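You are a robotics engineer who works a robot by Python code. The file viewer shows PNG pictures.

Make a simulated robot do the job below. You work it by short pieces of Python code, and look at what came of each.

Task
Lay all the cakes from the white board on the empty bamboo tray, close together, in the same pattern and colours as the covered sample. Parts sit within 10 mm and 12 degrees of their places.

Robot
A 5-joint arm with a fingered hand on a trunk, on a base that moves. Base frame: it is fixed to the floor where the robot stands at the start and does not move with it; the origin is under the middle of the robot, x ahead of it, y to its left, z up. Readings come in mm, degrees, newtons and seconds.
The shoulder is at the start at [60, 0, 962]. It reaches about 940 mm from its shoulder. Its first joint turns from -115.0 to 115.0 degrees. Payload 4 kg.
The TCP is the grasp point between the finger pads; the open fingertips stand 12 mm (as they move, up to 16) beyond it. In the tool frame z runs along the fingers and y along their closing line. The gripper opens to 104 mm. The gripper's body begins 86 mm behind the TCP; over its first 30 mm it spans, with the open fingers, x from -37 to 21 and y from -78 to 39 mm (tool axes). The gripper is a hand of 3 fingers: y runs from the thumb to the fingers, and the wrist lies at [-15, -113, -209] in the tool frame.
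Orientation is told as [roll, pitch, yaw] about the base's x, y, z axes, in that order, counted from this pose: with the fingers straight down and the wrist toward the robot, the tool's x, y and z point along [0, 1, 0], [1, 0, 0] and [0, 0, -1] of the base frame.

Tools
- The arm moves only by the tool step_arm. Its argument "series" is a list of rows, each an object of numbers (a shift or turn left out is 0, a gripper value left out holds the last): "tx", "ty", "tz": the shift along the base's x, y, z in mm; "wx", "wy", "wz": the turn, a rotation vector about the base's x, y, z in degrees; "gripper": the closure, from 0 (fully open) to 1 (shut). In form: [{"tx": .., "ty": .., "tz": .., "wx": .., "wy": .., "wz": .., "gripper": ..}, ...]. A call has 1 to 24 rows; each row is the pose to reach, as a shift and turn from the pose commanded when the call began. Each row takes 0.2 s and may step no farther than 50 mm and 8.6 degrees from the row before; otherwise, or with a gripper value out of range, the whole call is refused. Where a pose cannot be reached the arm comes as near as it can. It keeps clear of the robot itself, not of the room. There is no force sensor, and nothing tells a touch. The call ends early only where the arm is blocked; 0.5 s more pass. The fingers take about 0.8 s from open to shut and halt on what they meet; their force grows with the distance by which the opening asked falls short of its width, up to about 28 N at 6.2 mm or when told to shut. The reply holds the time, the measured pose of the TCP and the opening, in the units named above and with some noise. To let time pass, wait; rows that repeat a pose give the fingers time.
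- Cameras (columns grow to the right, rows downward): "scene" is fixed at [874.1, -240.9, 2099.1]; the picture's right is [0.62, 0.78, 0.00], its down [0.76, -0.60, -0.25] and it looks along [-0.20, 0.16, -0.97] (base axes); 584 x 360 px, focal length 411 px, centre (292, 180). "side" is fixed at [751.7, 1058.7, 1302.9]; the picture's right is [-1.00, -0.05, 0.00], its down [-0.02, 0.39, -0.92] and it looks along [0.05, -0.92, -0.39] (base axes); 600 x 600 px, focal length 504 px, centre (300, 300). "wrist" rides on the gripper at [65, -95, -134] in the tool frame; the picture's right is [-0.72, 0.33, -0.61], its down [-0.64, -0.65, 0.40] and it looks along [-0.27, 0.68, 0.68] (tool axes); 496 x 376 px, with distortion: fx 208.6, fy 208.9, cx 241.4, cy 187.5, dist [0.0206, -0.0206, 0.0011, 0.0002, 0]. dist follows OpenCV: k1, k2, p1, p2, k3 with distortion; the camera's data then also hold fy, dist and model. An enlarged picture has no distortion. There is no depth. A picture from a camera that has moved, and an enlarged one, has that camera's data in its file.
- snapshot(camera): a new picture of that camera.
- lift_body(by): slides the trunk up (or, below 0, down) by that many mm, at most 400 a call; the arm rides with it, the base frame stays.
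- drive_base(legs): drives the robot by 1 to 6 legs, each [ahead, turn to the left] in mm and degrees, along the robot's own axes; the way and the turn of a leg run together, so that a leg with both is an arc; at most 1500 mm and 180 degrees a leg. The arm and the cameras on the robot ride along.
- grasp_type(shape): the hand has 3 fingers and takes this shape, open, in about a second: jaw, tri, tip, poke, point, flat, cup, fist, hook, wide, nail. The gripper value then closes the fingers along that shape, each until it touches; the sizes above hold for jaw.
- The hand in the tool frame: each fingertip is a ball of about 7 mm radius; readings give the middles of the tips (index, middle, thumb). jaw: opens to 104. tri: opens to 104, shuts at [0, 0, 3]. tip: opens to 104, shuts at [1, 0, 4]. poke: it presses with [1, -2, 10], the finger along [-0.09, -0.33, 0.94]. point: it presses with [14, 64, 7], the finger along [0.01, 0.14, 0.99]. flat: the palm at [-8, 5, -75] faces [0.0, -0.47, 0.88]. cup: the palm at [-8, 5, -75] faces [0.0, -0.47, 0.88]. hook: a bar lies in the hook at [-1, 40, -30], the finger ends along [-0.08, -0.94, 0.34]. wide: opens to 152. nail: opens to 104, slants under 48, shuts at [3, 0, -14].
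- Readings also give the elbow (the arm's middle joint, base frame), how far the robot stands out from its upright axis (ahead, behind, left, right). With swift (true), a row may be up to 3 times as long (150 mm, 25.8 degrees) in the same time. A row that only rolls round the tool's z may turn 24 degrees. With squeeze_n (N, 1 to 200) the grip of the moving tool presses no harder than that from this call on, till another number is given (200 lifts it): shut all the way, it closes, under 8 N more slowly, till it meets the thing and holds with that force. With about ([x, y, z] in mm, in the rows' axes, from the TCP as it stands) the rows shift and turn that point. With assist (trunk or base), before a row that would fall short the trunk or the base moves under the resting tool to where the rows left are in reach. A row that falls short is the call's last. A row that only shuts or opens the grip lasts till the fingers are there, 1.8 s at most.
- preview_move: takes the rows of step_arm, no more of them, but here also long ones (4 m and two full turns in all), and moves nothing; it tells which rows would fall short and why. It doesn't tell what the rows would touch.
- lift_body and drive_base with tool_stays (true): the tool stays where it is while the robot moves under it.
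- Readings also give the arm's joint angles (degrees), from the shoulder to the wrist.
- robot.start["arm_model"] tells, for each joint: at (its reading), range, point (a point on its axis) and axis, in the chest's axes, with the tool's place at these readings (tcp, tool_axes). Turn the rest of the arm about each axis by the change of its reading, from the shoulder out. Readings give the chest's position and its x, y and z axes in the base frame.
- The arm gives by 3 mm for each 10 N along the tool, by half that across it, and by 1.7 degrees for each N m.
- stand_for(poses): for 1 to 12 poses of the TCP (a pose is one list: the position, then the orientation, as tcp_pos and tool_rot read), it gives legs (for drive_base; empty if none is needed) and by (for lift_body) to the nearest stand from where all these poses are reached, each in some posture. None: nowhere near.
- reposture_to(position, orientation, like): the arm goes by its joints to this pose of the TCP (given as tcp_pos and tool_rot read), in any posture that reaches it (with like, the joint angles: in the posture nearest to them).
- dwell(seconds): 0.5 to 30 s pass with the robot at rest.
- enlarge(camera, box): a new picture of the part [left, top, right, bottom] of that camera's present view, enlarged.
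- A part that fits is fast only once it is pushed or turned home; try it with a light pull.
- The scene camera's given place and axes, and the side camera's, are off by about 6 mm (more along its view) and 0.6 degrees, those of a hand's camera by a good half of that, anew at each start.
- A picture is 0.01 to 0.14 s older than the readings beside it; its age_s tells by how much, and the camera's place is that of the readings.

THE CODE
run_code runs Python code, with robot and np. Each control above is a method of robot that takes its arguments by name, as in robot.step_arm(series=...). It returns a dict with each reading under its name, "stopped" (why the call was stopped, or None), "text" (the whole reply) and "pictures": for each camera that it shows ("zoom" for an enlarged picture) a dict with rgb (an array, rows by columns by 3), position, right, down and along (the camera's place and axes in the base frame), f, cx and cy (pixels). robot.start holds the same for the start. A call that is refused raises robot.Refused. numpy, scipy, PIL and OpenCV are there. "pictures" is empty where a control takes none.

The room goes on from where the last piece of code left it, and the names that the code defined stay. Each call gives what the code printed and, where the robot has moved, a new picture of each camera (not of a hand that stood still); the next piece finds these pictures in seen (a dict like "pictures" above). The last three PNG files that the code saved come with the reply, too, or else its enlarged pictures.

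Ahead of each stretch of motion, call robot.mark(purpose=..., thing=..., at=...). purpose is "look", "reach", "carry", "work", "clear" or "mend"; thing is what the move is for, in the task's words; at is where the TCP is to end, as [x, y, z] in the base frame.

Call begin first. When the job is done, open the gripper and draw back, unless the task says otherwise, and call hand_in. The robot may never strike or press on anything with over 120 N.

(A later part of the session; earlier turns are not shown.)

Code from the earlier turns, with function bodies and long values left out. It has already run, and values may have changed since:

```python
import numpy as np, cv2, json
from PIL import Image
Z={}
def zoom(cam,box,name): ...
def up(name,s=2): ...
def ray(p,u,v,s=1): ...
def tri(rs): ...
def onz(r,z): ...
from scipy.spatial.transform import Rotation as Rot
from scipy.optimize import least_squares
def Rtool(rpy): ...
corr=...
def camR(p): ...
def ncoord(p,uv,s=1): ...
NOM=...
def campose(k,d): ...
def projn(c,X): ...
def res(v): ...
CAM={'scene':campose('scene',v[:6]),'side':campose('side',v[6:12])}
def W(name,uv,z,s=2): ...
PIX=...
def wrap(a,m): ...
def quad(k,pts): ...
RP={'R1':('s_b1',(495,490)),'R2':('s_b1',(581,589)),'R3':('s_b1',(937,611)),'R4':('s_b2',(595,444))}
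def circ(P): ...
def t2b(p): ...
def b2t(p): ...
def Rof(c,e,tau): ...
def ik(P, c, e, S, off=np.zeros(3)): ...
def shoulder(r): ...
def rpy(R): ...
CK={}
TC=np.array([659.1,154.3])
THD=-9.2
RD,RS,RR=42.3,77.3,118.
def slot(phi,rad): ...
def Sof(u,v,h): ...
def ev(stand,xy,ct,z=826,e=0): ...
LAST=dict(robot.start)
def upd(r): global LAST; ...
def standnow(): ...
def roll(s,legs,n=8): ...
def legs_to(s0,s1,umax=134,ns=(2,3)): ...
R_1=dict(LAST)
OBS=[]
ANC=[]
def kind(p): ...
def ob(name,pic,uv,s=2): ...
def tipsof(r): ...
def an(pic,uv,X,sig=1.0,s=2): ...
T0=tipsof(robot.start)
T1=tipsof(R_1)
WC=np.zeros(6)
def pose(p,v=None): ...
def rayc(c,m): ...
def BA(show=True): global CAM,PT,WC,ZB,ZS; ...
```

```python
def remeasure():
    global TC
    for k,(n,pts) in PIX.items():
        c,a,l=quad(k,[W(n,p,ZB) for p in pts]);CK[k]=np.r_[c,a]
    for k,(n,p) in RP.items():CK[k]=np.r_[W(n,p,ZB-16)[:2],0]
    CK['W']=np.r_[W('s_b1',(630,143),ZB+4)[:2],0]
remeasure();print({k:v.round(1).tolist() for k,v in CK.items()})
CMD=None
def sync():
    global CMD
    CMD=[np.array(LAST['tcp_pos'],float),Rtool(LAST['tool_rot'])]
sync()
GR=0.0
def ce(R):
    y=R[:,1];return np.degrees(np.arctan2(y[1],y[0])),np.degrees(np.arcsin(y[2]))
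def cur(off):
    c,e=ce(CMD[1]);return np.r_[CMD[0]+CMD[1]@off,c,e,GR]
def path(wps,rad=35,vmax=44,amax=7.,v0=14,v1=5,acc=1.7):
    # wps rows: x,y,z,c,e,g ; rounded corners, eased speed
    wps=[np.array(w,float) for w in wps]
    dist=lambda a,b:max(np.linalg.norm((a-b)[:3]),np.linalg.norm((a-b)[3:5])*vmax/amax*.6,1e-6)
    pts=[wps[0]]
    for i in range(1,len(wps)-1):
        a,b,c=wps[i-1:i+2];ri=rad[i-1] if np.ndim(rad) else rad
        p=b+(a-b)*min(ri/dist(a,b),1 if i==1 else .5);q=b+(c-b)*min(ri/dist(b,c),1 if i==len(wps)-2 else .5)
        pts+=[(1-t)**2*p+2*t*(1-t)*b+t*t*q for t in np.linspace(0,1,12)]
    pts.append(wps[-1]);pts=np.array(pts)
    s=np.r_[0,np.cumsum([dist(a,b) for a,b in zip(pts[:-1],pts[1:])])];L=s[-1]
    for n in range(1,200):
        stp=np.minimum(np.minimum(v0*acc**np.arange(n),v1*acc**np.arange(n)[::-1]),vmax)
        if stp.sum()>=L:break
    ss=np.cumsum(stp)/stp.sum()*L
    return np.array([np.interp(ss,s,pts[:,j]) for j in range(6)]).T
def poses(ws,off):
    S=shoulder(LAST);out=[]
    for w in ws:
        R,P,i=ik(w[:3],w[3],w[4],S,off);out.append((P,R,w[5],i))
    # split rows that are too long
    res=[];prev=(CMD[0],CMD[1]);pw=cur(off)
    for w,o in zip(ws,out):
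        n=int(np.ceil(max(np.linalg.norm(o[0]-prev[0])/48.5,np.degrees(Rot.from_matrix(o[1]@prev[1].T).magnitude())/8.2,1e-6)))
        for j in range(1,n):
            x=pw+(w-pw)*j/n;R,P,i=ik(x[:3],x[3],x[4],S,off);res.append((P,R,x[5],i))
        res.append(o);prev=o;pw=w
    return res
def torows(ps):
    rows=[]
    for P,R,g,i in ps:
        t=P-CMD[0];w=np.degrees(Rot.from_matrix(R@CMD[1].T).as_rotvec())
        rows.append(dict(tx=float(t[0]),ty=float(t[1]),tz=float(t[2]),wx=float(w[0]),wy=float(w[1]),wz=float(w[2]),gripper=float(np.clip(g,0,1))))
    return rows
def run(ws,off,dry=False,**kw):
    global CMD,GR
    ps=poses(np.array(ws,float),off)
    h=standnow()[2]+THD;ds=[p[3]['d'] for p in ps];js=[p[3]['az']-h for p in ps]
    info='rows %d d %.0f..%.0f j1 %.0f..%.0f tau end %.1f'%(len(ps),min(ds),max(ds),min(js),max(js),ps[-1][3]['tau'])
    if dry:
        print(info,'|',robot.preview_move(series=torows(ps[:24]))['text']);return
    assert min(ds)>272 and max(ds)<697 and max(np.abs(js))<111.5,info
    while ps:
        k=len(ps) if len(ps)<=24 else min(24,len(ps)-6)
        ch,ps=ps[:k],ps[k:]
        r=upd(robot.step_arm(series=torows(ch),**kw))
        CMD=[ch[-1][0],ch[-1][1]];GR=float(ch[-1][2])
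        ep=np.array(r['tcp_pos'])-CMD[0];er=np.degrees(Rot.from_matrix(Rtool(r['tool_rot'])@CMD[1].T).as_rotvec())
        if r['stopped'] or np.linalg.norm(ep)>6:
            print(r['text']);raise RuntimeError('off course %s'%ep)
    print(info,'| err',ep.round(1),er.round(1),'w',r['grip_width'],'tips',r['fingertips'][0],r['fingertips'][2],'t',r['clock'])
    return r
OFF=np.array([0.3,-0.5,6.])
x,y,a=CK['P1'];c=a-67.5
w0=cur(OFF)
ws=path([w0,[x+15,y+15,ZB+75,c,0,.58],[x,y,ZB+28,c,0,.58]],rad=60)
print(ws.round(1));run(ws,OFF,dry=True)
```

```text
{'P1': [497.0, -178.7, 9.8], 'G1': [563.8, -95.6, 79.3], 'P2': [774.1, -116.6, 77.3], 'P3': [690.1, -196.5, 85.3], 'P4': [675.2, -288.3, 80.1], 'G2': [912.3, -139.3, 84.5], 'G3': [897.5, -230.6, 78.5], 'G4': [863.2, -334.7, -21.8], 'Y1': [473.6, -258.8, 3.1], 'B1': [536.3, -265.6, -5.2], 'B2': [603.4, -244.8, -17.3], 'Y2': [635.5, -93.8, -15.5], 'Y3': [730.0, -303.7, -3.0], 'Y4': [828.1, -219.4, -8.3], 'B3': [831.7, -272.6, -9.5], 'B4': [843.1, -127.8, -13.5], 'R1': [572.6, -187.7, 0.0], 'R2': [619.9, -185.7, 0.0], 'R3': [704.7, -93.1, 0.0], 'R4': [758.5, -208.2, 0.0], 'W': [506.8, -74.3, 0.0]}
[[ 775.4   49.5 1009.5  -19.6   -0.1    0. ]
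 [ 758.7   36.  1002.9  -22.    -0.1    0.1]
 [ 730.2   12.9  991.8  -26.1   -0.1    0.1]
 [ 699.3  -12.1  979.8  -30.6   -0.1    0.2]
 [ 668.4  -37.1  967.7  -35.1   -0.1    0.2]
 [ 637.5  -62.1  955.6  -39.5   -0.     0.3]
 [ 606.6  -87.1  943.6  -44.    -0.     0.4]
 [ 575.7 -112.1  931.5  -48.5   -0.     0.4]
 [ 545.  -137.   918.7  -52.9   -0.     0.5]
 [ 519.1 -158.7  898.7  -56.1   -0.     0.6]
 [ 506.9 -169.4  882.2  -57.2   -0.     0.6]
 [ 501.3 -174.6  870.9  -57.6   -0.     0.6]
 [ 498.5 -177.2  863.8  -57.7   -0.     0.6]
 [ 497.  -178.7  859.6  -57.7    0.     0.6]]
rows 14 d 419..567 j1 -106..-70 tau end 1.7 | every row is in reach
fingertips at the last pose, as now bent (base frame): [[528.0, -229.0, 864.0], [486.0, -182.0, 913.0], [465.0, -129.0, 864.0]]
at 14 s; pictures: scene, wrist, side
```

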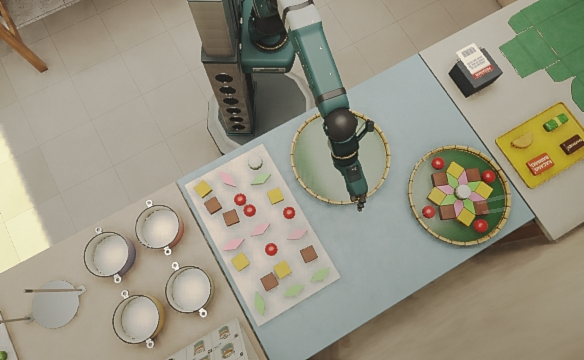

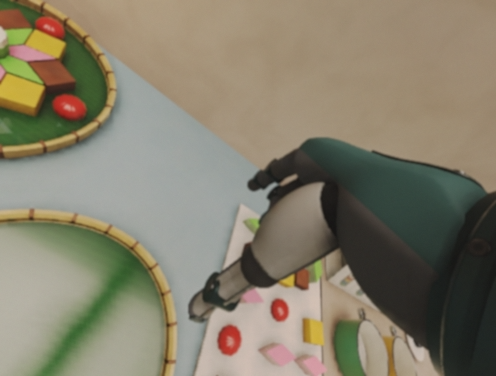

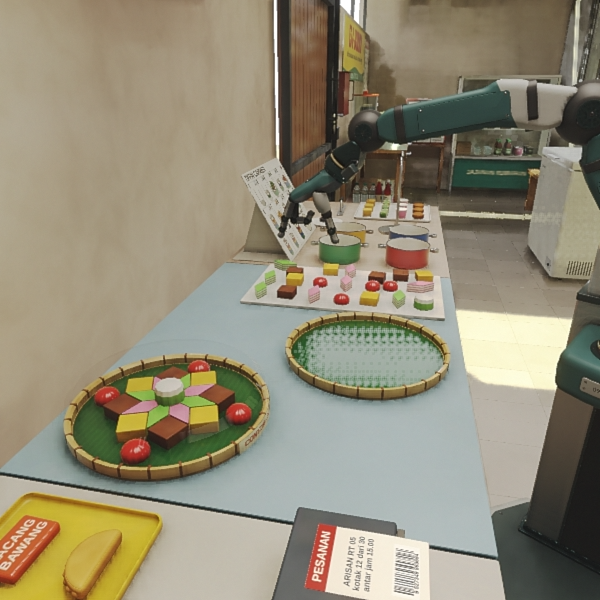

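```python
robot.mark(purpose='reach',thing='pink diamond cake',at=[497,-179,828])
r=run(ws,OFF);print(r['text']);R_2=dict(LAST)
zoom('wrist',[130,140,350,340],'w2');up('w2')
zoom('side',[365,215,465,315],'d2');up('d2')
zoom('scene',[180,140,278,210],'s2');up('s2')
```

```text
rows 14 d 419..567 j1 -106..-70 tau end 1.7 | err [ 2.3 -0.9  0.3] [-0.2 -0.1  0.2] w 41.5 tips [-0.7, 29.1, 4.6] [0.1, -30.7, 2.2] t 17.2
clock: 17.2
tcp_pos: [499.2, -180.3, 865.9]
tool_rot: [1.6, -0.2, -57.5]
grip_width: 41.5
shape: tip
fingertips: [[-0.7, 29.1, 4.6], [-9.6, -4.2, -46.6], [0.1, -30.7, 2.2]]
joint angles: [106.1, 13.6, 0.0, 118.3, 0.0, 10.9, 2.7]
elbow: [255.8, 140.9, 1283.8]
joints allow a turn about the tool's z of: [0.0, 0.0]
trunk travel left (down, up): [-475.0, 515.0]
robot x, y, heading: [150.0, 195.7, 50.5]
stands out: [286.0, 286.0, 326.0, 556.0]
chest position: [151.8, 191.4, 962.5]
chest axes: [[0.6334, 0.7738, 0.0], [-0.7738, 0.6334, 0.0], [0.0, 0.0, 1.0]]
w2 (375, 496, 3) {'position': array([ 498.8,  -66.4, 1001.5]), 'right': array([-0.4488, -0.6686,  0.593 ]), 'down': array([-0.8795,  0.2127, -0.4257]), 'along': array([ 0.1585, -0.7126, -0.6835]), 'f': 393.5, 'cx': 250.6, 'cy': 89.4, 'age_s': 0.105}
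d2 (600, 600, 3) {'position': array([ 751.7, 1058.7, 1302.9]), 'right': array([-0.9985, -0.054 ,  0.    ]), 'down': array([-0.0211,  0.391 , -0.9202]), 'along': array([ 0.0496, -0.9188, -0.3915]), 'f': 3025.1, 'cx': -390.0, 'cy': 510.0, 'age_s': 0.097}
s2 (360, 584, 3) {'position': array([ 874.1, -240.9, 2099.1]), 'right': array([0.6211, 0.7837, 0.    ]), 'down': array([ 0.7578, -0.6006, -0.2549]), 'along': array([-0.1998,  0.1583, -0.967 ]), 'f': 2113.6, 'cx': 616.0, 'cy': 205.7, 'age_s': 0.107}
at 17 s; pictures: scene, wrist, side, w2.png, d2.png, s2.png
```

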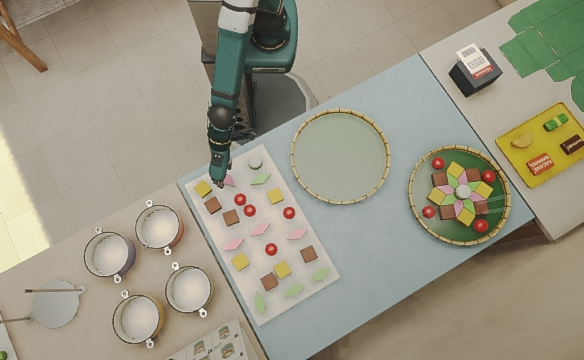

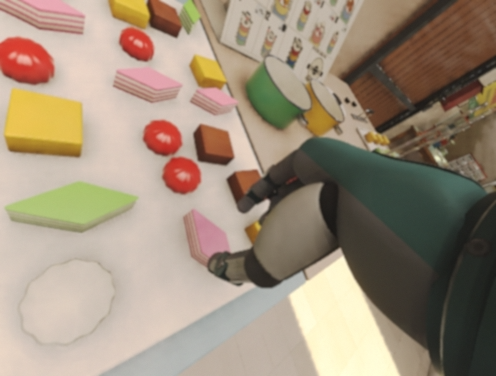

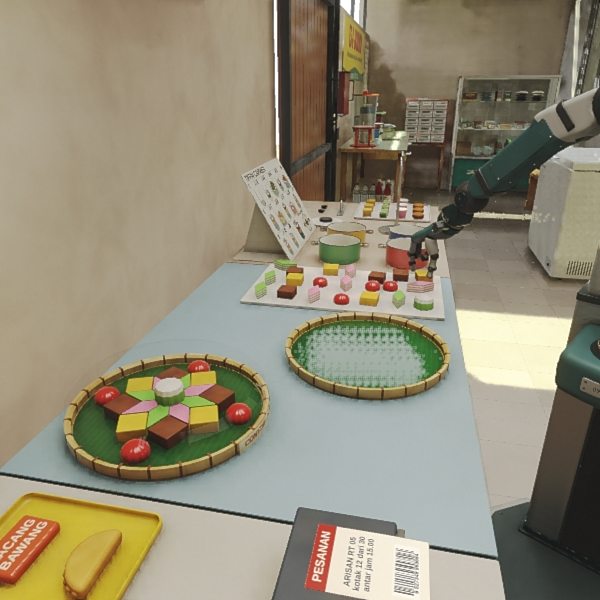

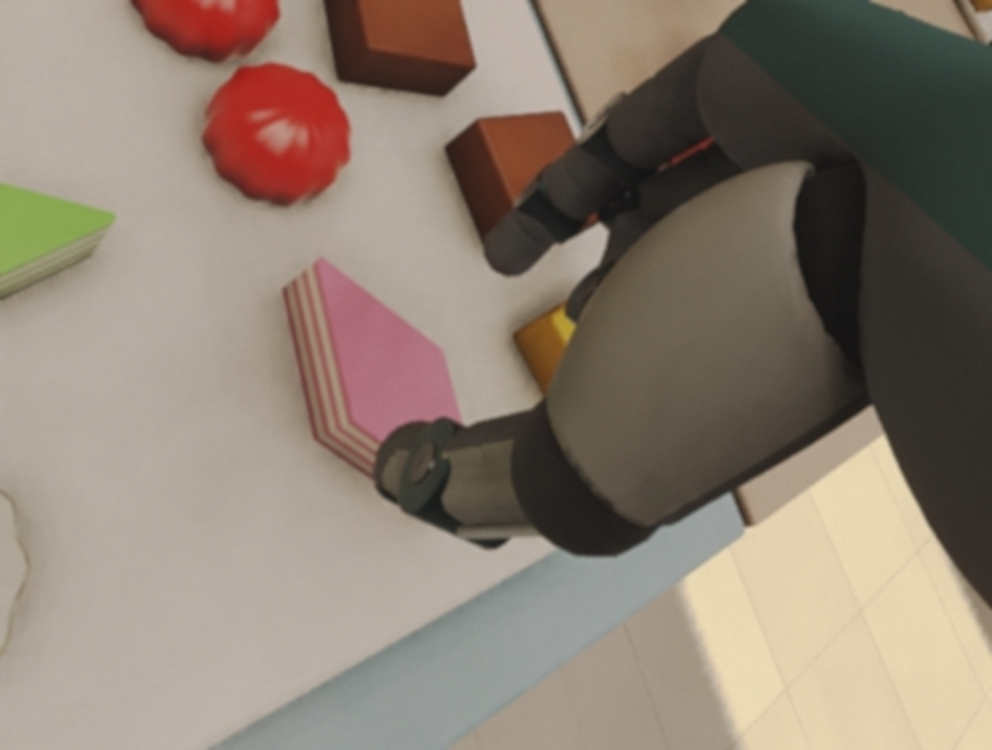

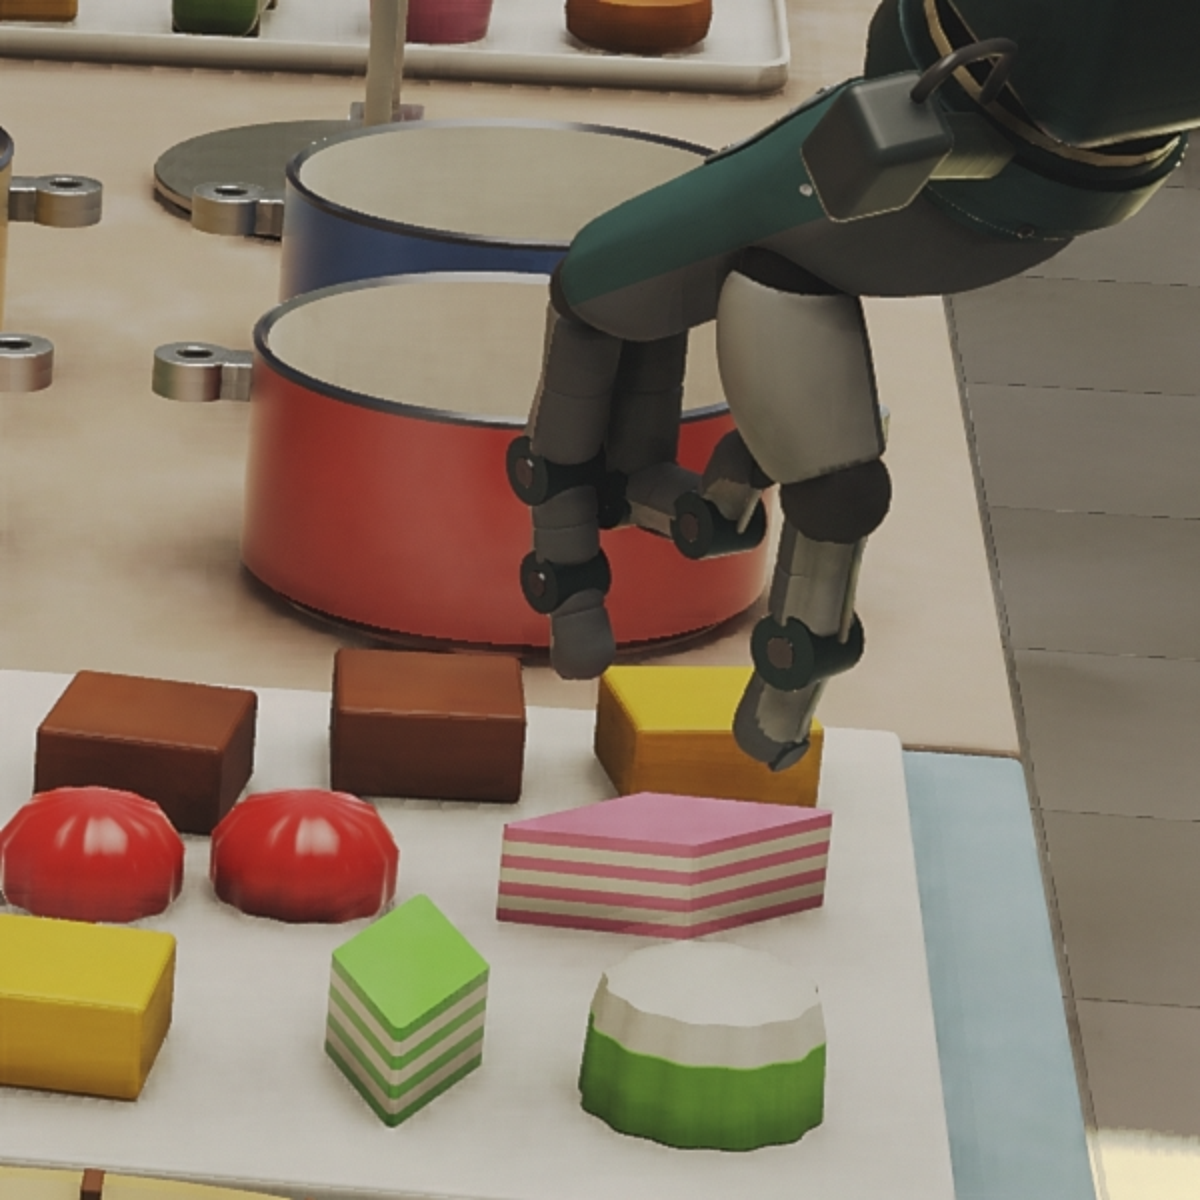

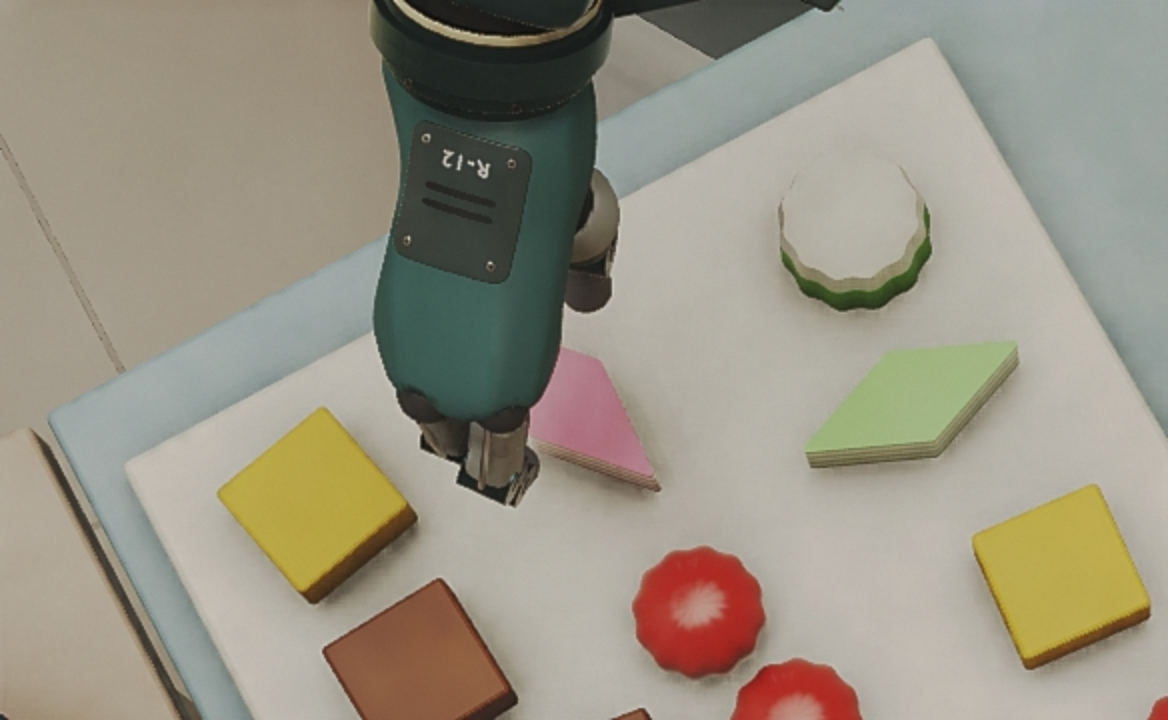

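```python
zoom('wrist',[0,0,250,240],'w2b');up('w2b',3)
zoom('scene',[280,98,400,218],'s_tray2');up('s_tray2')
```

```text
w2b (375, 496, 3) {'position': array([ 498.8,  -66.4, 1001.5]), 'right': array([-0.4488, -0.6686,  0.593 ]), 'down': array([-0.8795,  0.2127, -0.4257]), 'along': array([ 0.1585, -0.7126, -0.6835]), 'f': 302.8, 'cx': 433.6, 'cy': 298.5, 'age_s': 0.105}
s_tray2 (360, 584, 3) {'position': array([ 874.1, -240.9, 2099.1]), 'right': array([0.6211, 0.7837, 0.    ]), 'down': array([ 0.7578, -0.6006, -0.2549]), 'along': array([-0.1998,  0.1583, -0.967 ]), 'f': 1232.9, 'cx': 148.0, 'cy': 246.0, 'age_s': 0.107}
at 17 s; pictures: w2b.png, s_tray2.png
```

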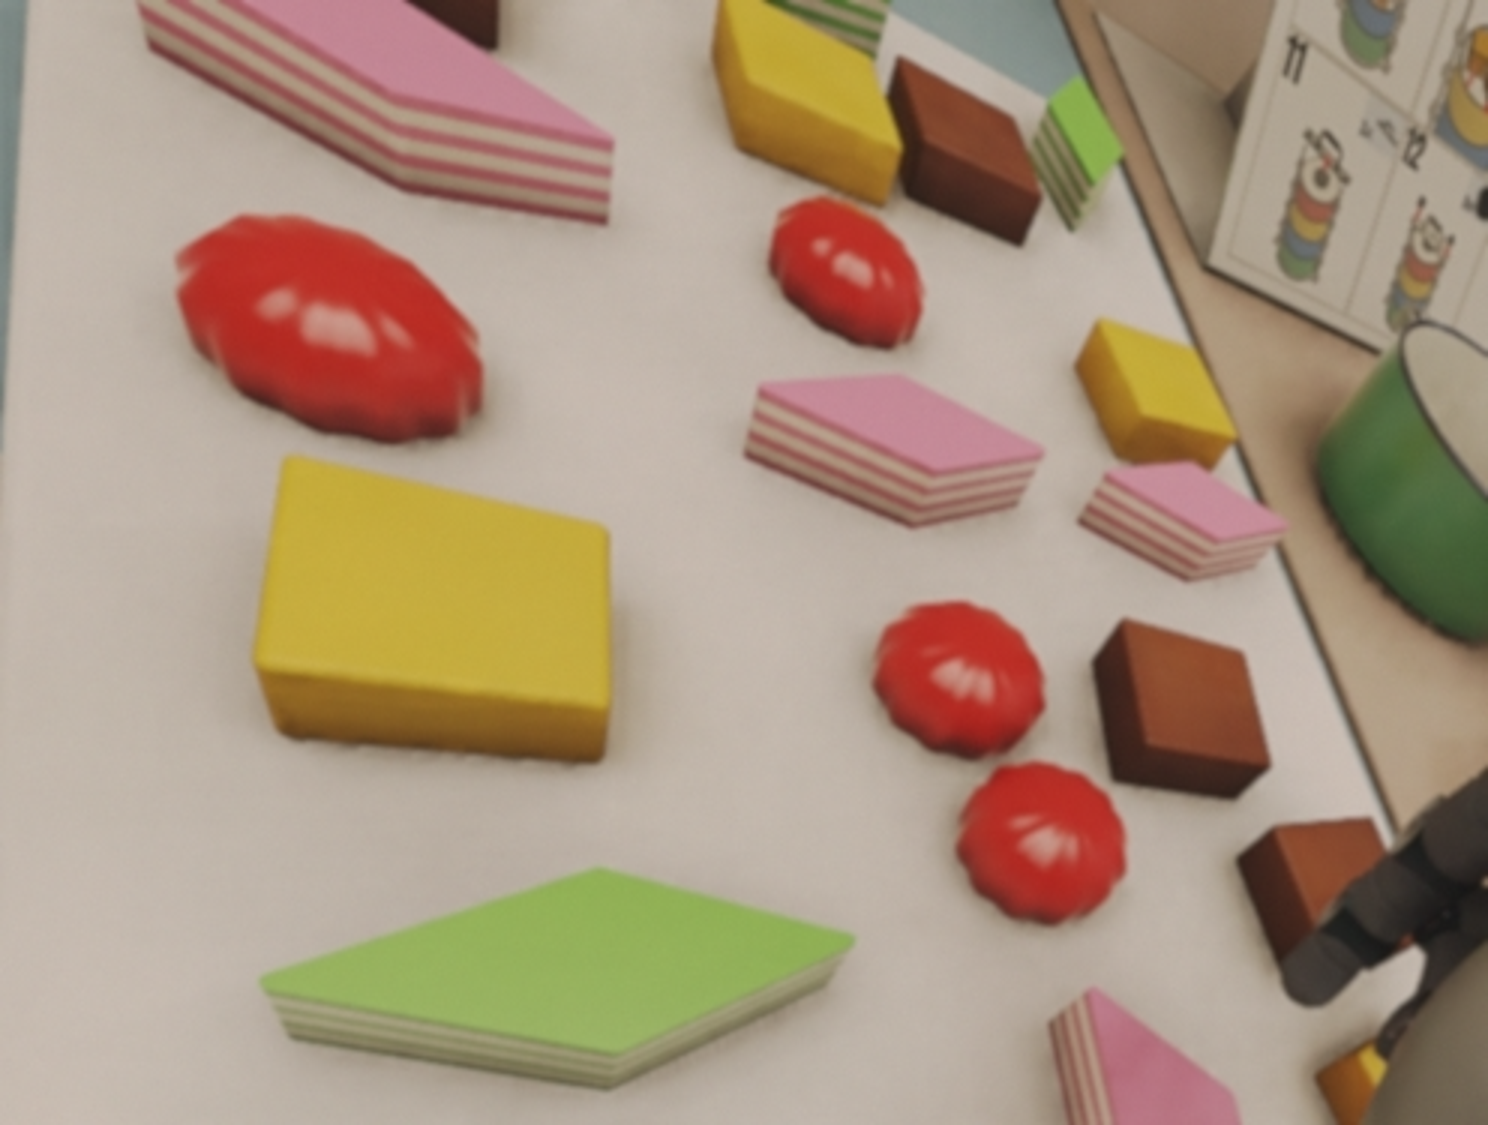

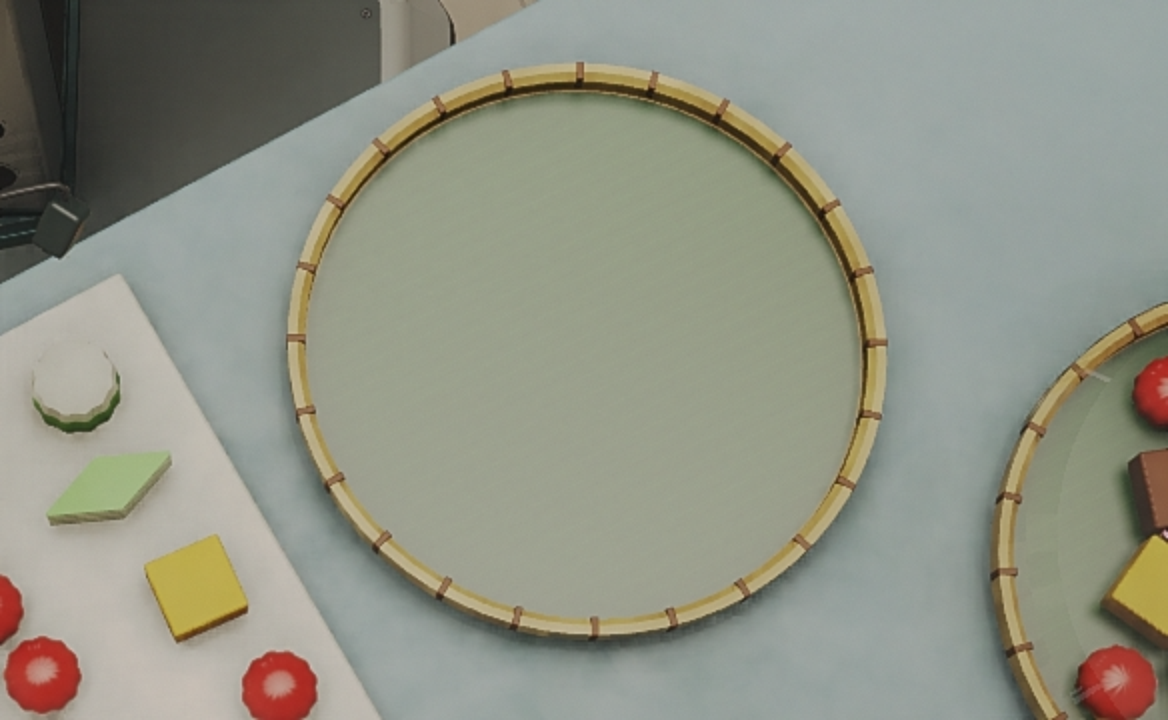

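```python
for n,uv in[('G1a',(261,982)),('G1b',(856,938)),('G1c',(617,1051)),('G1d',(600,867)),('P1b',(1093,988)),('P2b',(613,137)),('P2c',(392,94)),('P3a',(760,385)),('P3b',(1044,450)),('P3c',(935,470)),('P3d',(900,374)),('P4a',(1108,471)),('P4b',(1287,523)),('P4c',(1215,539)),('P4d',(1188,461)),('G4a',(1079,76)),('G4b',(1098,184))]:ob(n,'w2b',uv,3)
ob('P1c','w2',(352,420));ob('P1d','w2',(443,351))
T2=tipsof(R_2)
an('w2',(511,248),T2[0],.5);an('d2',(583,648),T2[0],.6);an('d2',(768,728),T2[2],.8);an('s2',(588,287),T2[2],.7)
BA();remeasure();print({k:v.round(1).tolist() for k,v in CK.items()})
def Wp(p,uv,z,s=2):return onz(rayc(pose(p),ncoord(p,uv,s)),z)
def Wr(name,uv,s=2):return rayc(pose(Z[name]),ncoord(Z[name],uv,s))
def below(top,r):
    o,d=r;t=np.dot(top[:2]-o[:2],d[:2])/np.dot(d[:2],d[:2]);return (o+t*d)[2]
print('board',below(PT['G1a'],Wr('d_b2',(573,860))),below(PT['P1c'],Wr('d_b2',(846,690))),below(PT['P2a'],Wr('d_b1',(762,805))),below(PT['G2a'],Wr('d_b1',(191,757))))
for t,b in[((568,942),(582,1052)),((62,872),(84,978)),((1082,762),(1087,862))]:
    T=Wp(Z['d_sample2'],t,ZS);print('tray floor',below(T,Wr('d_sample2',b)))
marks=[(580,70),(654,79),(723,106),(784,150),(832,206),(864,272),(877,343),(872,415),(847,483),(802,544),(742,589),(672,619),(595,629),(517,619),(444,588),(381,542),(333,481),(305,411),(296,339),(305,267),(334,200),(379,146),(438,103),(507,78)]
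for z in(822,826):print('tray',circ([Wp(Z['s_tray2'],p,z) for p in marks]))
print('sample tray',circ([W('s_sample2',p,824) for p in[(236,43),(171,129),(132,233),(125,345),(148,461),(201,569),(279,661),(844,54),(924,140),(980,241),(1010,350),(1009,464),(978,570),(918,660)]]))
S=np.array([PT['S%d'%i] for i in range(1,9)]);sc=S.mean(0);print(sc,[(np.linalg.norm((x-sc)[:2]).round(1),np.degrees(np.arctan2(*(x-sc)[1::-1])).round(1)) for x in S])
print('rim',tri([Wr('s_tray2',(877,343)),Wr('d_tray',(271,420),1)]),tri([Wr('s_tray2',(864,272)),Wr('d_tray',(271,420),1)]),tri([Wr('s_tray2',(832,206)),Wr('d_tray',(271,420),1)]))
```

```text
[ -0.87   8.09   2.24   0.06  -0.73  -0.62  -0.15   3.14   0.44  -0.15  -0.03  -0.3    0.55  -2.22   2.05  -0.35  -0.03  -0.04 832.13 829.71] cost 77.6 307
sd z [0.42 0.61] sd P1a [0.46 0.63 0.46]
big [('P1c', 'scene', [1.1, 1.5]), ('P1d', 'scene', [-1.5, -0.6]), ('P2b', 'side', [-0.9, 0.4]), ('G4b', 'scene', [-1.3, 0.1]), ('P3c', 'wrist', [-1.1, 0.3]), ('P3d', 'wrist', [1.0, 0.2]), ('P4d', 'scene', [0.9, -0.7])]
anchors [[2.1, -0.6], [0.6, -0.6], [1.5, -0.2], [-0.5, 0.1], [-1.7, 1.4], [-0.5, 0.7], [0.7, 0.1], [0.3, -0.7], [-0.3, -0.4], [1.1, -2.9], [-0.2, 0.3], [-0.0, 0.6], [1.0, -1.0], [0.1, -0.1]]
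{'P1a': [461.0, -185.3, 832.2], 'P1b': [534.1, -172.9, 832.1], 'G2a': [915.3, -101.9, 832.0], 'G4a': [897.1, -347.5, 832.2], 'S1': [922.3, 382.3, 829.7], 'Bd1': [957.9, -94.6, 809.3], 'Bd3': [421.5, -296.6, 810.5]}
{'P1': [497.4, -178.6, 9.8], 'G1': [564.1, -95.7, 79.3], 'P2': [774.0, -116.6, 77.3], 'P3': [690.2, -196.4, 85.3], 'P4': [675.3, -288.0, 80.1], 'G2': [912.0, -139.3, 84.5], 'G3': [897.2, -230.4, 78.5], 'G4': [863.0, -334.3, -21.8], 'Y1': [474.0, -258.6, 3.1], 'B1': [536.6, -265.4, -5.2], 'B2': [603.6, -244.6, -17.3], 'Y2': [635.7, -93.9, -15.5], 'Y3': [730.0, -303.4, -3.0], 'Y4': [828.0, -219.2, -8.3], 'B3': [831.6, -272.3, -9.5], 'B4': [842.9, -127.8, -13.4], 'R1': [572.8, -187.6, 0.0], 'R2': [620.0, -185.6, 0.0], 'R3': [704.8, -93.2, 0.0], 'R4': [758.5, -208.0, 0.0], 'W': [507.2, -74.5, 0.0]}
board 810.6185627145205 810.5861671617491 810.4077757107784 810.6392943859198
tray floor 809.7627976172139
tray floor 810.0759474616037
tray floor 811.0046856322938
tray (array([661.4, 156.7]), np.float64(159.1), np.float64(0.4))
tray (array([662. , 155.5]), np.float64(158.6), np.float64(0.4))
sample tray (array([998.7, 366.3]), np.float64(157.2), np.float64(0.31))
[999.91229005 369.2556019  829.71069056] [(np.float64(78.7), np.float64(170.5)), (np.float64(78.9), np.float64(125.6)), (np.float64(78.8), np.float64(80.9)), (np.float64(78.4), np.float64(35.7)), (np.float64(78.9), np.float64(-9.4)), (np.float64(78.6), np.float64(-54.4)), (np.float64(78.7), np.float64(-99.2)), (np.float64(78.5), np.float64(-144.1))]
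rim (array([722.45052262, 288.02573089, 806.26867501]), [37.77891720006158, 37.778917200061336]) (array([706.2194726 , 304.39941046, 817.53935105]), [20.150300241442256, 20.150300241442093]) (array([687.31000052, 312.31501478, 824.76959546]), [0.4390860771588589, 0.4390860771589544])
at 17 s; pictures: none, as the robot has not moved
```

```python
TC=np.array([661.8,155.8]);ZBD=810.3;ZF=807.8
for k,(n,pts) in PIX.items():
    if k[0] in'YB':c,a,l=quad(k,[W(n,p,ZB-2) for p in pts]);CK[k]=np.r_[c,a]
OFF=np.array([-0.3,-0.4,3.4]);E0=2.5;C0=0.8
def syncp(): CMD[0]=np.array(LAST['tcp_pos'],float)
def here(off=None):
    off=OFF if off is None else off
    R=Rtool(LAST['tool_rot']);return np.r_[np.array(LAST['tcp_pos'])+R@off,ce(R)]
syncp()
x,y,a=CK['P1'];c=a-67.5+C0
robot.mark(purpose='reach',thing='pink diamond cake',at=[x,y,ZBD+15.5])
ws=path([cur(OFF),[x,y,ZB+8,c,E0,.6],[x,y,ZBD+12,c,E0,.6]],rad=10,v0=10,v1=4)
ws=np.vstack([ws,ws[-1],np.r_[ws[-1][:5],1]]);print(ws.round(1))
r=run(ws,OFF,squeeze_n=4);print(here().round(1))
zoom('wrist',[150,160,330,320],'tmp');up('tmp')
zoom('side',[365,215,465,315],'tmp2');up('tmp2')
```

```text
[[ 498.3 -179.5  854.4  -57.4    0.9    0.6]
 [ 497.5 -178.8  840.5  -57.     2.2    0.6]
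 [ 497.4 -178.6  831.1  -56.9    2.5    0.6]
 [ 497.4 -178.6  825.6  -56.9    2.5    0.6]
 [ 497.4 -178.6  822.3  -56.9    2.5    0.6]
 [ 497.4 -178.6  822.3  -56.9    2.5    0.6]
 [ 497.4 -178.6  822.3  -56.9    2.5    1. ]]
rows 7 d 401..415 j1 -106..-106 tau end 1.2 | err [-2.6  0.6  0.2] [ 0.1  0.1 -0. ] w 24.8 tips [0.4, 18.5, 3.9] [0.1, -22.5, 2.8] t 19.9
[ 494.8 -178.   822.5  -56.9    2.3]
tmp (375, 496, 3) {'position': array([493. , -61.9, 955.9]), 'right': array([-0.4467, -0.6527,  0.612 ]), 'down': array([-0.8776,  0.1866, -0.4417]), 'along': array([ 0.1741, -0.7343, -0.6562]), 'f': 492.6, 'cx': 251.3, 'cy': 64.7, 'age_s': 0.107}
tmp2 (600, 600, 3) {'position': array([ 751.7, 1058.7, 1302.9]), 'right': array([-0.9985, -0.054 ,  0.    ]), 'down': array([-0.0211,  0.391 , -0.9202]), 'along': array([ 0.0496, -0.9188, -0.3915]), 'f': 3025.1, 'cx': -390.0, 'cy': 510.0, 'age_s': 0.1}
at 20 s; pictures: scene, wrist, side, tmp.png, tmp2.png
```

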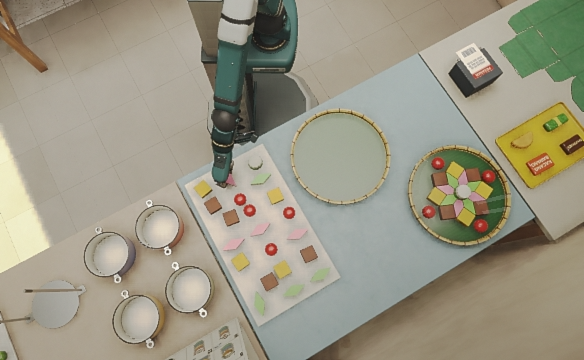

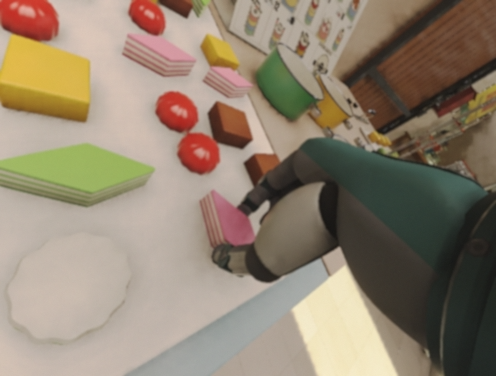

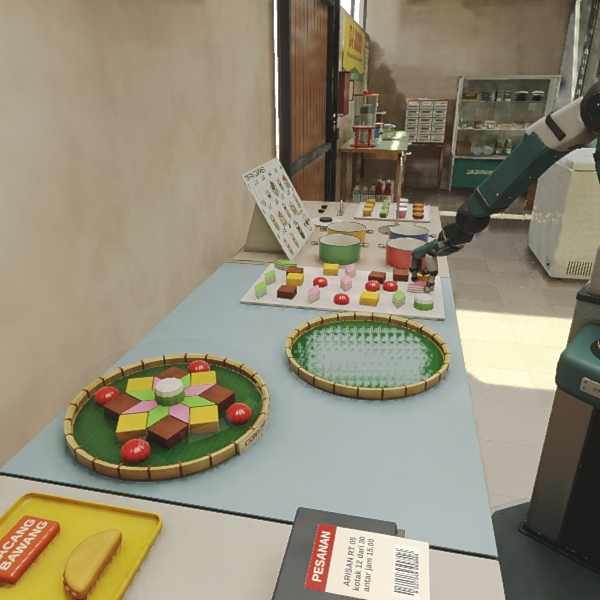

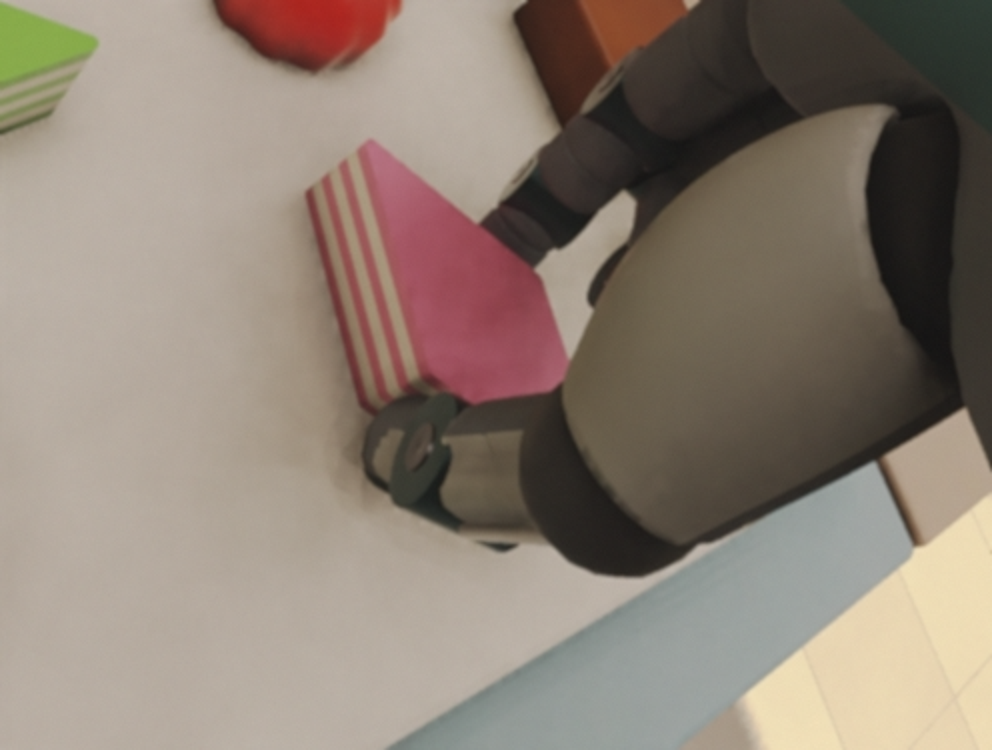

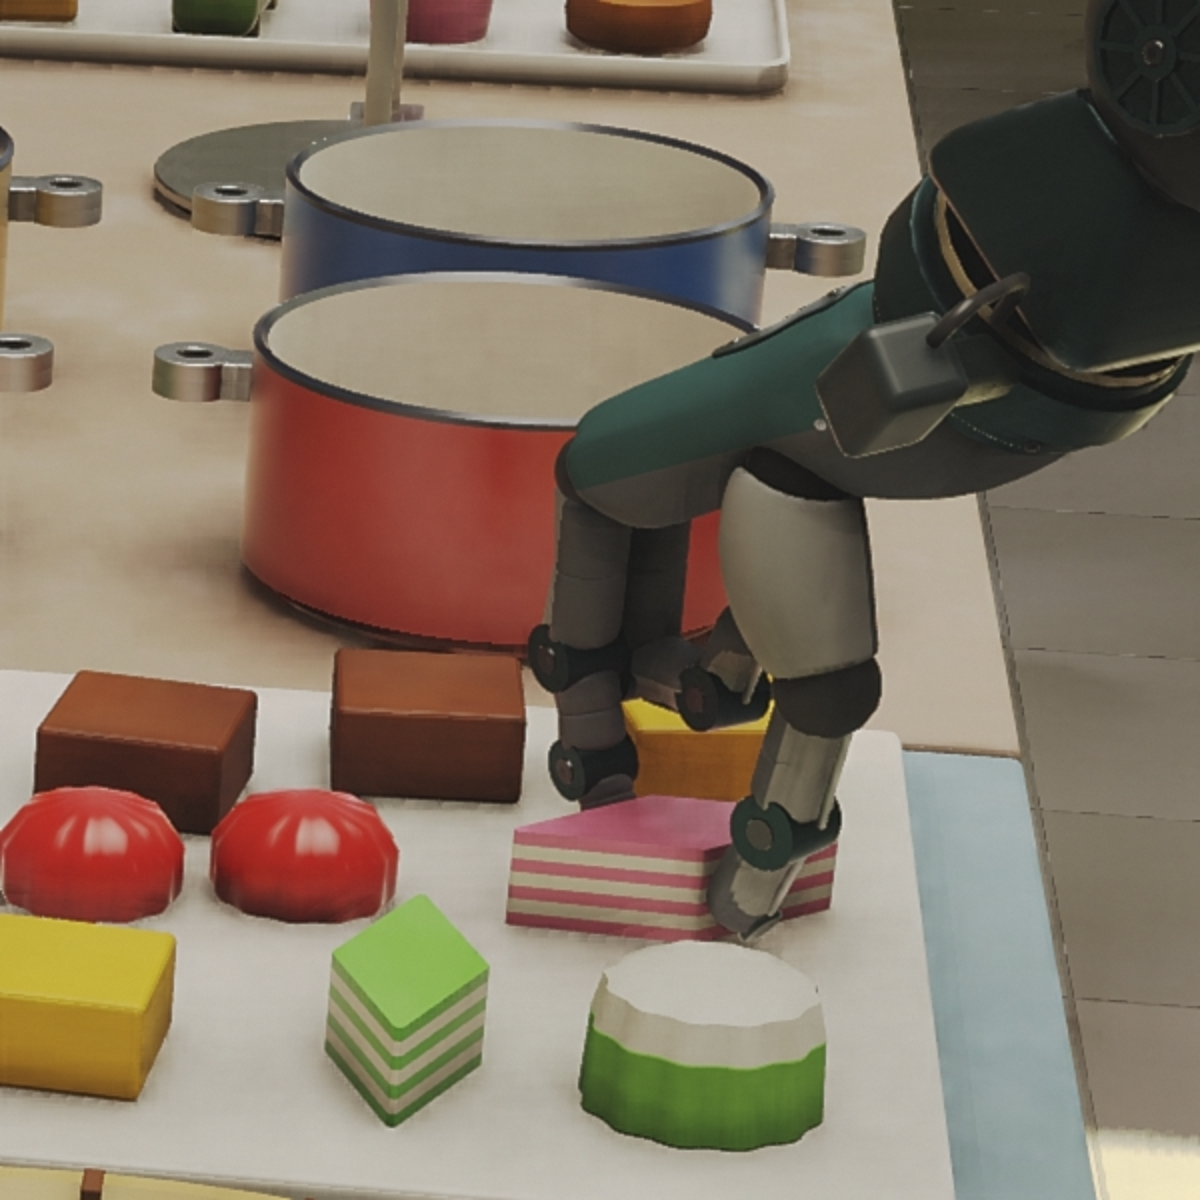

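```python
CMD[0]=CMD[0]-np.array([2.3,-0.9,0.3])
from scipy.ndimage import map_coordinates,gaussian_filter
def poly(k):
    if k[0] in'PG':return np.array([[38.8,0],[0,16.07],[-38.8,0],[0,-16.07]])
    return np.array([[21,21],[-21,21],[-21,-21],[21,-21.]])
def rot2(a):a=np.radians(a);return np.array([[np.cos(a),-np.sin(a)],[np.sin(a),np.cos(a)]])
def pix(p,X):
    n=projn(pose(p),X);return n*[p['f'],p.get('fy',p['f'])]+[p['cx'],p['cy']]
def shot(cam,X,half,name=None):
    # enlarged picture round the point X, half = half size in mm
    if cam=='wrist':
        p=robot.snapshot(camera='wrist')['pictures']['wrist'];Wd,Ht=496,376
    else:p=robot.start['pictures'][cam];Ht,Wd=p['rgb'].shape[:2]
    u,v=pix(p,X)[0];h=half*p['f']/np.linalg.norm(np.array(X)-p['position']);hw=h*Wd/Ht
    b=[max(0,u-hw),max(0,v-h),min(Wd,u+hw),min(Ht,v+h)]
    q=robot.enlarge(camera=cam,box=[int(round(x)) for x in b])['pictures']['zoom']
    if name:Z[name]=q
    return q
def fitcake(k,x0,z,p,rng=3.,T=None,it=3,thr=9):
    im=gaussian_filter(p['rgb'].astype(float),(.7,.7,0));x=np.array(x0,float);Pg=poly(k)
    lift=(lambda q:np.c_[q,np.full(len(q),z)]) if T is None else T
    def samp(q):
        uv=pix(p,lift(q))-.5;ok=(uv[:,0]>0)&(uv[:,1]>0)&(uv[:,0]<im.shape[1]-1)&(uv[:,1]<im.shape[0]-1)
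        return np.stack([map_coordinates(im[...,c],uv[:,::-1].T,order=1,mode='nearest') for c in range(3)],1),ok
    def iscol(c):
        r,g,b=c
        return {'P':r>g*1.1 and b>g*.98 and r>110,'G':g>r*1.08 and g>b*1.25 and g>105,'Y':b<g*.6 and r>g and g>105,'B':r>g*1.3 and g>b*1.0 and 60<r<200}[k[0]]
    for itn in range(it):
        R=rot2(x[2]);V=Pg@R.T+x[:2];E=[]
        for i in range(4):
            a,b=V[i],V[(i+1)%4];t=(b-a)/np.linalg.norm(b-a);n=np.array([t[1],-t[0]])
            for s in np.linspace(.16,.84,14):
                ds=np.arange(-rng,rng+.01,.1);q=a+(b-a)*s+ds[:,None]*n;c,ok=samp(q)
                if not ok.all() or not iscol(c[:4].mean(0)):continue
                g=np.linalg.norm(c[6:]-c[:-6],axis=1);pk=[j for j in range(1,len(g)-1) if g[j]>=g[j-1] and g[j]>=g[j+1] and g[j]>max(thr,.3*g.max())]
                if pk:E.append((i,q[pk[0]+3]))
        if len(E)<8:return None
        def rs(y):
            V=Pg@rot2(y[2]).T+y[:2];o=[]
            for i,q in E:
                t=V[(i+1)%4]-V[i];t/=np.linalg.norm(t);o.append((q-V[i])@[t[1],-t[0]]-y[3])
            return np.r_[o,(y[3]+.3)*1.0,(y[:3]-x0)*.02]
        o=least_squares(rs,np.r_[x,-.3],loss='cauchy',f_scale=.3);x=o.x[:3];rng=max(2.,rng*.7)
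    inl=np.abs(o.fun[:len(E)])<.6
    return x,[int(sum(1 for (i,q),m in zip(E,inl) if m and i==j)) for j in range(4)],round(o.x[3],2)
def draw(p,items,name,s=2):
    im=np.ascontiguousarray(np.array(Image.fromarray(p['rgb']).resize((p['rgb'].shape[1]*s,p['rgb'].shape[0]*s),Image.BICUBIC)))
    for k,x,z,col in items:
        Pg=poly(k) if k[0] in'PGYB' else (20 if k[0]=='R' else 22)*np.array([[np.cos(t),np.sin(t)] for t in np.linspace(0,6.283,30)])
        V=Pg@rot2(x[2]).T+x[:2];uv=pix(p,np.c_[V,np.full(len(V),z)])*s-.5
        cv2.polylines(im,[np.round(uv*8).astype(np.int32)],True,col,1,cv2.LINE_AA,3)
    Image.fromarray(im).save(name+'.png')
for k,(n,pts) in PIX.items():
    f=fitcake(k,CK[k],ZB if k[0] in'PG' else ZB-2,Z[n]);print(k,(f[0]-CK[k]).round(1),f[1:])
    if k!='P1':CK[k]=f[0]
f=fitcake('P1',CK['P1'],ZB,Z['tmp'],rng=4);print(f,CK['P1'],tipsof(LAST).round(1))
draw(Z['tmp'],[('P1',f[0],ZB,(0,0,255))],'tmp')
```

```text
P1 [-0.6 -0.8 -0.3] ([14, 0, 12, 14], np.float64(0.02))
G1 [-0.4 -0.1 -0.3] ([9, 13, 14, 14], np.float64(0.02))
P2 [ 0.6  0.2 -0.9] ([0, 0, 14, 14], np.float64(-0.3))
P3 [ 0.3 -0.5 -0.6] ([0, 0, 14, 14], np.float64(-0.3))
P4 [ 0.1 -0.6 -0.1] ([0, 0, 14, 14], np.float64(-0.3))
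G2 [ 0.2  0.3 -0.2] ([11, 6, 14, 13], np.float64(0.13))
G3 [-0.1 -0.4 -1.1] ([8, 4, 14, 14], np.float64(0.16))
G4 [-0.1 -0.1  0.4] ([13, 14, 6, 14], np.float64(0.13))
Y1 [-0.1 -0.6 -0.8] ([14, 14, 14, 14], np.float64(0.44))
B1 [-0.  -1.2 -0.8] ([14, 14, 9, 14], np.float64(-0.22))
B2 [-0.6 -0.6  0.6] ([14, 14, 3, 12], np.float64(-0.46))
Y2 [0.4 0.1 0.6] ([14, 14, 14, 14], np.float64(0.23))
Y3 [ 0.  -1.  -0.7] ([13, 14, 14, 14], np.float64(0.36))
Y4 [0.1 0.1 0.1] ([14, 14, 13, 14], np.float64(0.28))
B3 [-1.   0.2 -0.1] ([14, 14, 14, 0], np.float64(-0.85))
B4 [-0.2  0.8  0. ] ([9, 14, 14, 14], np.float64(-0.26))
(array([ 495.95001078, -176.17021296,   11.2555242 ]), [11, 0, 4, 14], np.float64(0.93)) [ 497.36354399 -178.62959175    9.81971074] [[ 505.7 -193.5  822.8]
 [ 482.9 -178.1  876.5]
 [ 483.  -159.3  822.2]]
at 20 s; pictures: tmp.png
```

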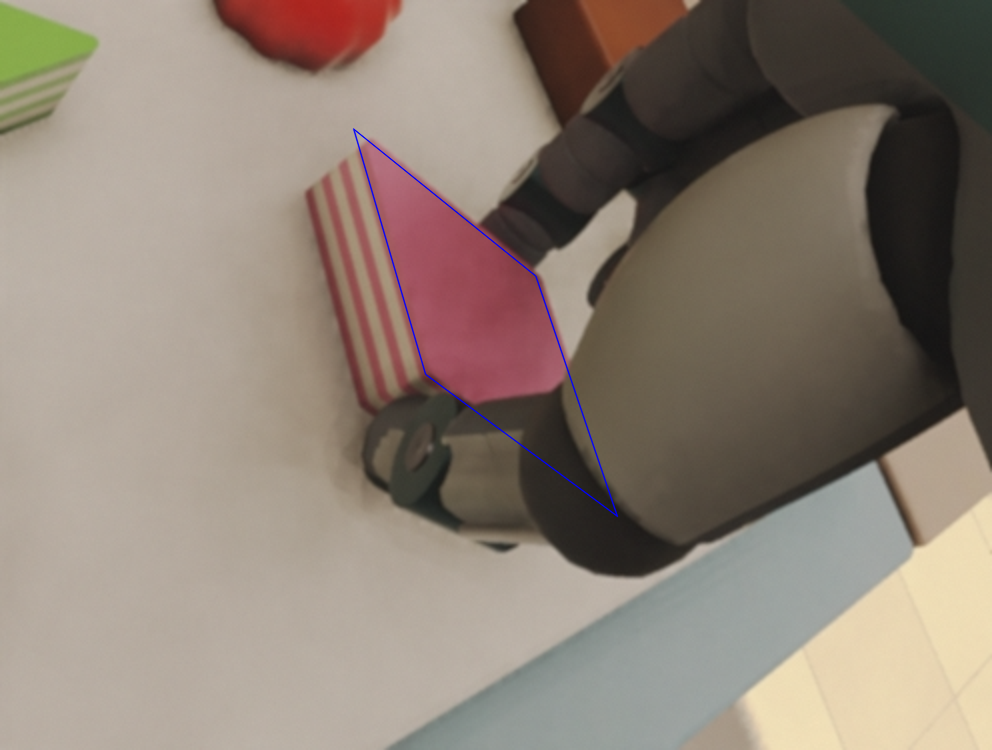

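```python
for k,(n,pts) in PIX.items():
    c,a,l=quad(k,[W(n,p,ZB if k[0] in'PG' else ZB-2) for p in pts]);CK[k]=(CK[k]+np.r_[c,a])/2
ZC=872.;THD=-9.2
def ev2(c):return np.array([np.cos(np.radians(c)),np.sin(np.radians(c))])
def nv2(c):return ev2(c+90)
def grabbed(k,dyaw=0):
    global HOLD
    ft=np.array(LAST['fingertips']);off=(ft[0]+ft[2])/2+[0,.5,0];h=here(off)
    HOLD=dict(k=k,off=off,lat=float((CK[k][:2]-h[:2])@nv2(h[3])),along=float((CK[k][:2]-h[:2])@ev2(h[3])),dyaw=CK[k][2]+dyaw-h[3],h=h[2]-ZBD,e=ce(CMD[1])[1],dist=float(np.linalg.norm(ft[0]-ft[2])),tau=float(rpy(Rtool(LAST['tool_rot']))[0]))
    print({a:np.round(b,1) if a!='k' else b for a,b in HOLD.items()})
def target(xy,yaw,cnom):
    m=180 if HOLD['k'][0] in'PG' else 90
    c=cnom+THD if yaw is None else cnom+THD+wrap(yaw+THD-HOLD['dyaw']-cnom-THD,m)
    return np.r_[np.array(xy)-HOLD['lat']*nv2(c),ZF+HOLD['h'],c,HOLD['e'],1]
def at_z(w,z):w=np.array(w,float);w[2]=z;return w
def withg(w,g):w=np.array(w,float);w[5]=g;return w
def tcp_of(w,off):return ik(np.array(w[:3]),w[3],w[4],shoulder(LAST),off)[1].round().tolist()
grabbed('P1',dyaw=.7)
off=HOLD['off'];w0=cur(off);w1=target(slot(225,RD),45,-22.5);print(w1)
robot.mark(purpose='carry',thing='pink diamond cake',at=tcp_of(w1,off))
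ws=path([w0,at_z(w0,ZC+8),at_z(w1,ZC),w1],rad=[28,35],v0=9,v1=2.5)
r=run(ws,off);print(here(off).round(1))
shot('side',w1[:3],70,'tmp');up('tmp',1)
shot('wrist',w1[:3],50,'tmp2');draw(Z['tmp2'],[('P',np.r_[slot(225,RD),45+THD],ZS,(0,0,255))],'tmp2')
```

```text
{'k': 'P1', 'off': array([ 0.2, -1.5,  3.4]), 'lat': np.float64(1.3), 'along': np.float64(3.0), 'dyaw': np.float64(67.4), 'h': np.float64(12.2), 'e': np.float64(2.5), 'dist': np.float64(41.0), 'tau': np.float64(1.2)}
[626.81730607 129.96043517 819.99846659 -31.61971074   2.5          1.        ]
rows 16 d 323..407 j1 -106..-68 tau end 11.8 | err [ 0.3 -0.5  0.5] [-0.2  0.   0. ] w 23.7 tips [0.4, 18.5, 3.9] [0.1, -22.5, 2.8] t 23.6
[627.1 129.5 820.5 -31.6   2.6]
at 24 s; pictures: scene, wrist, side, tmp.png, tmp2.png
```

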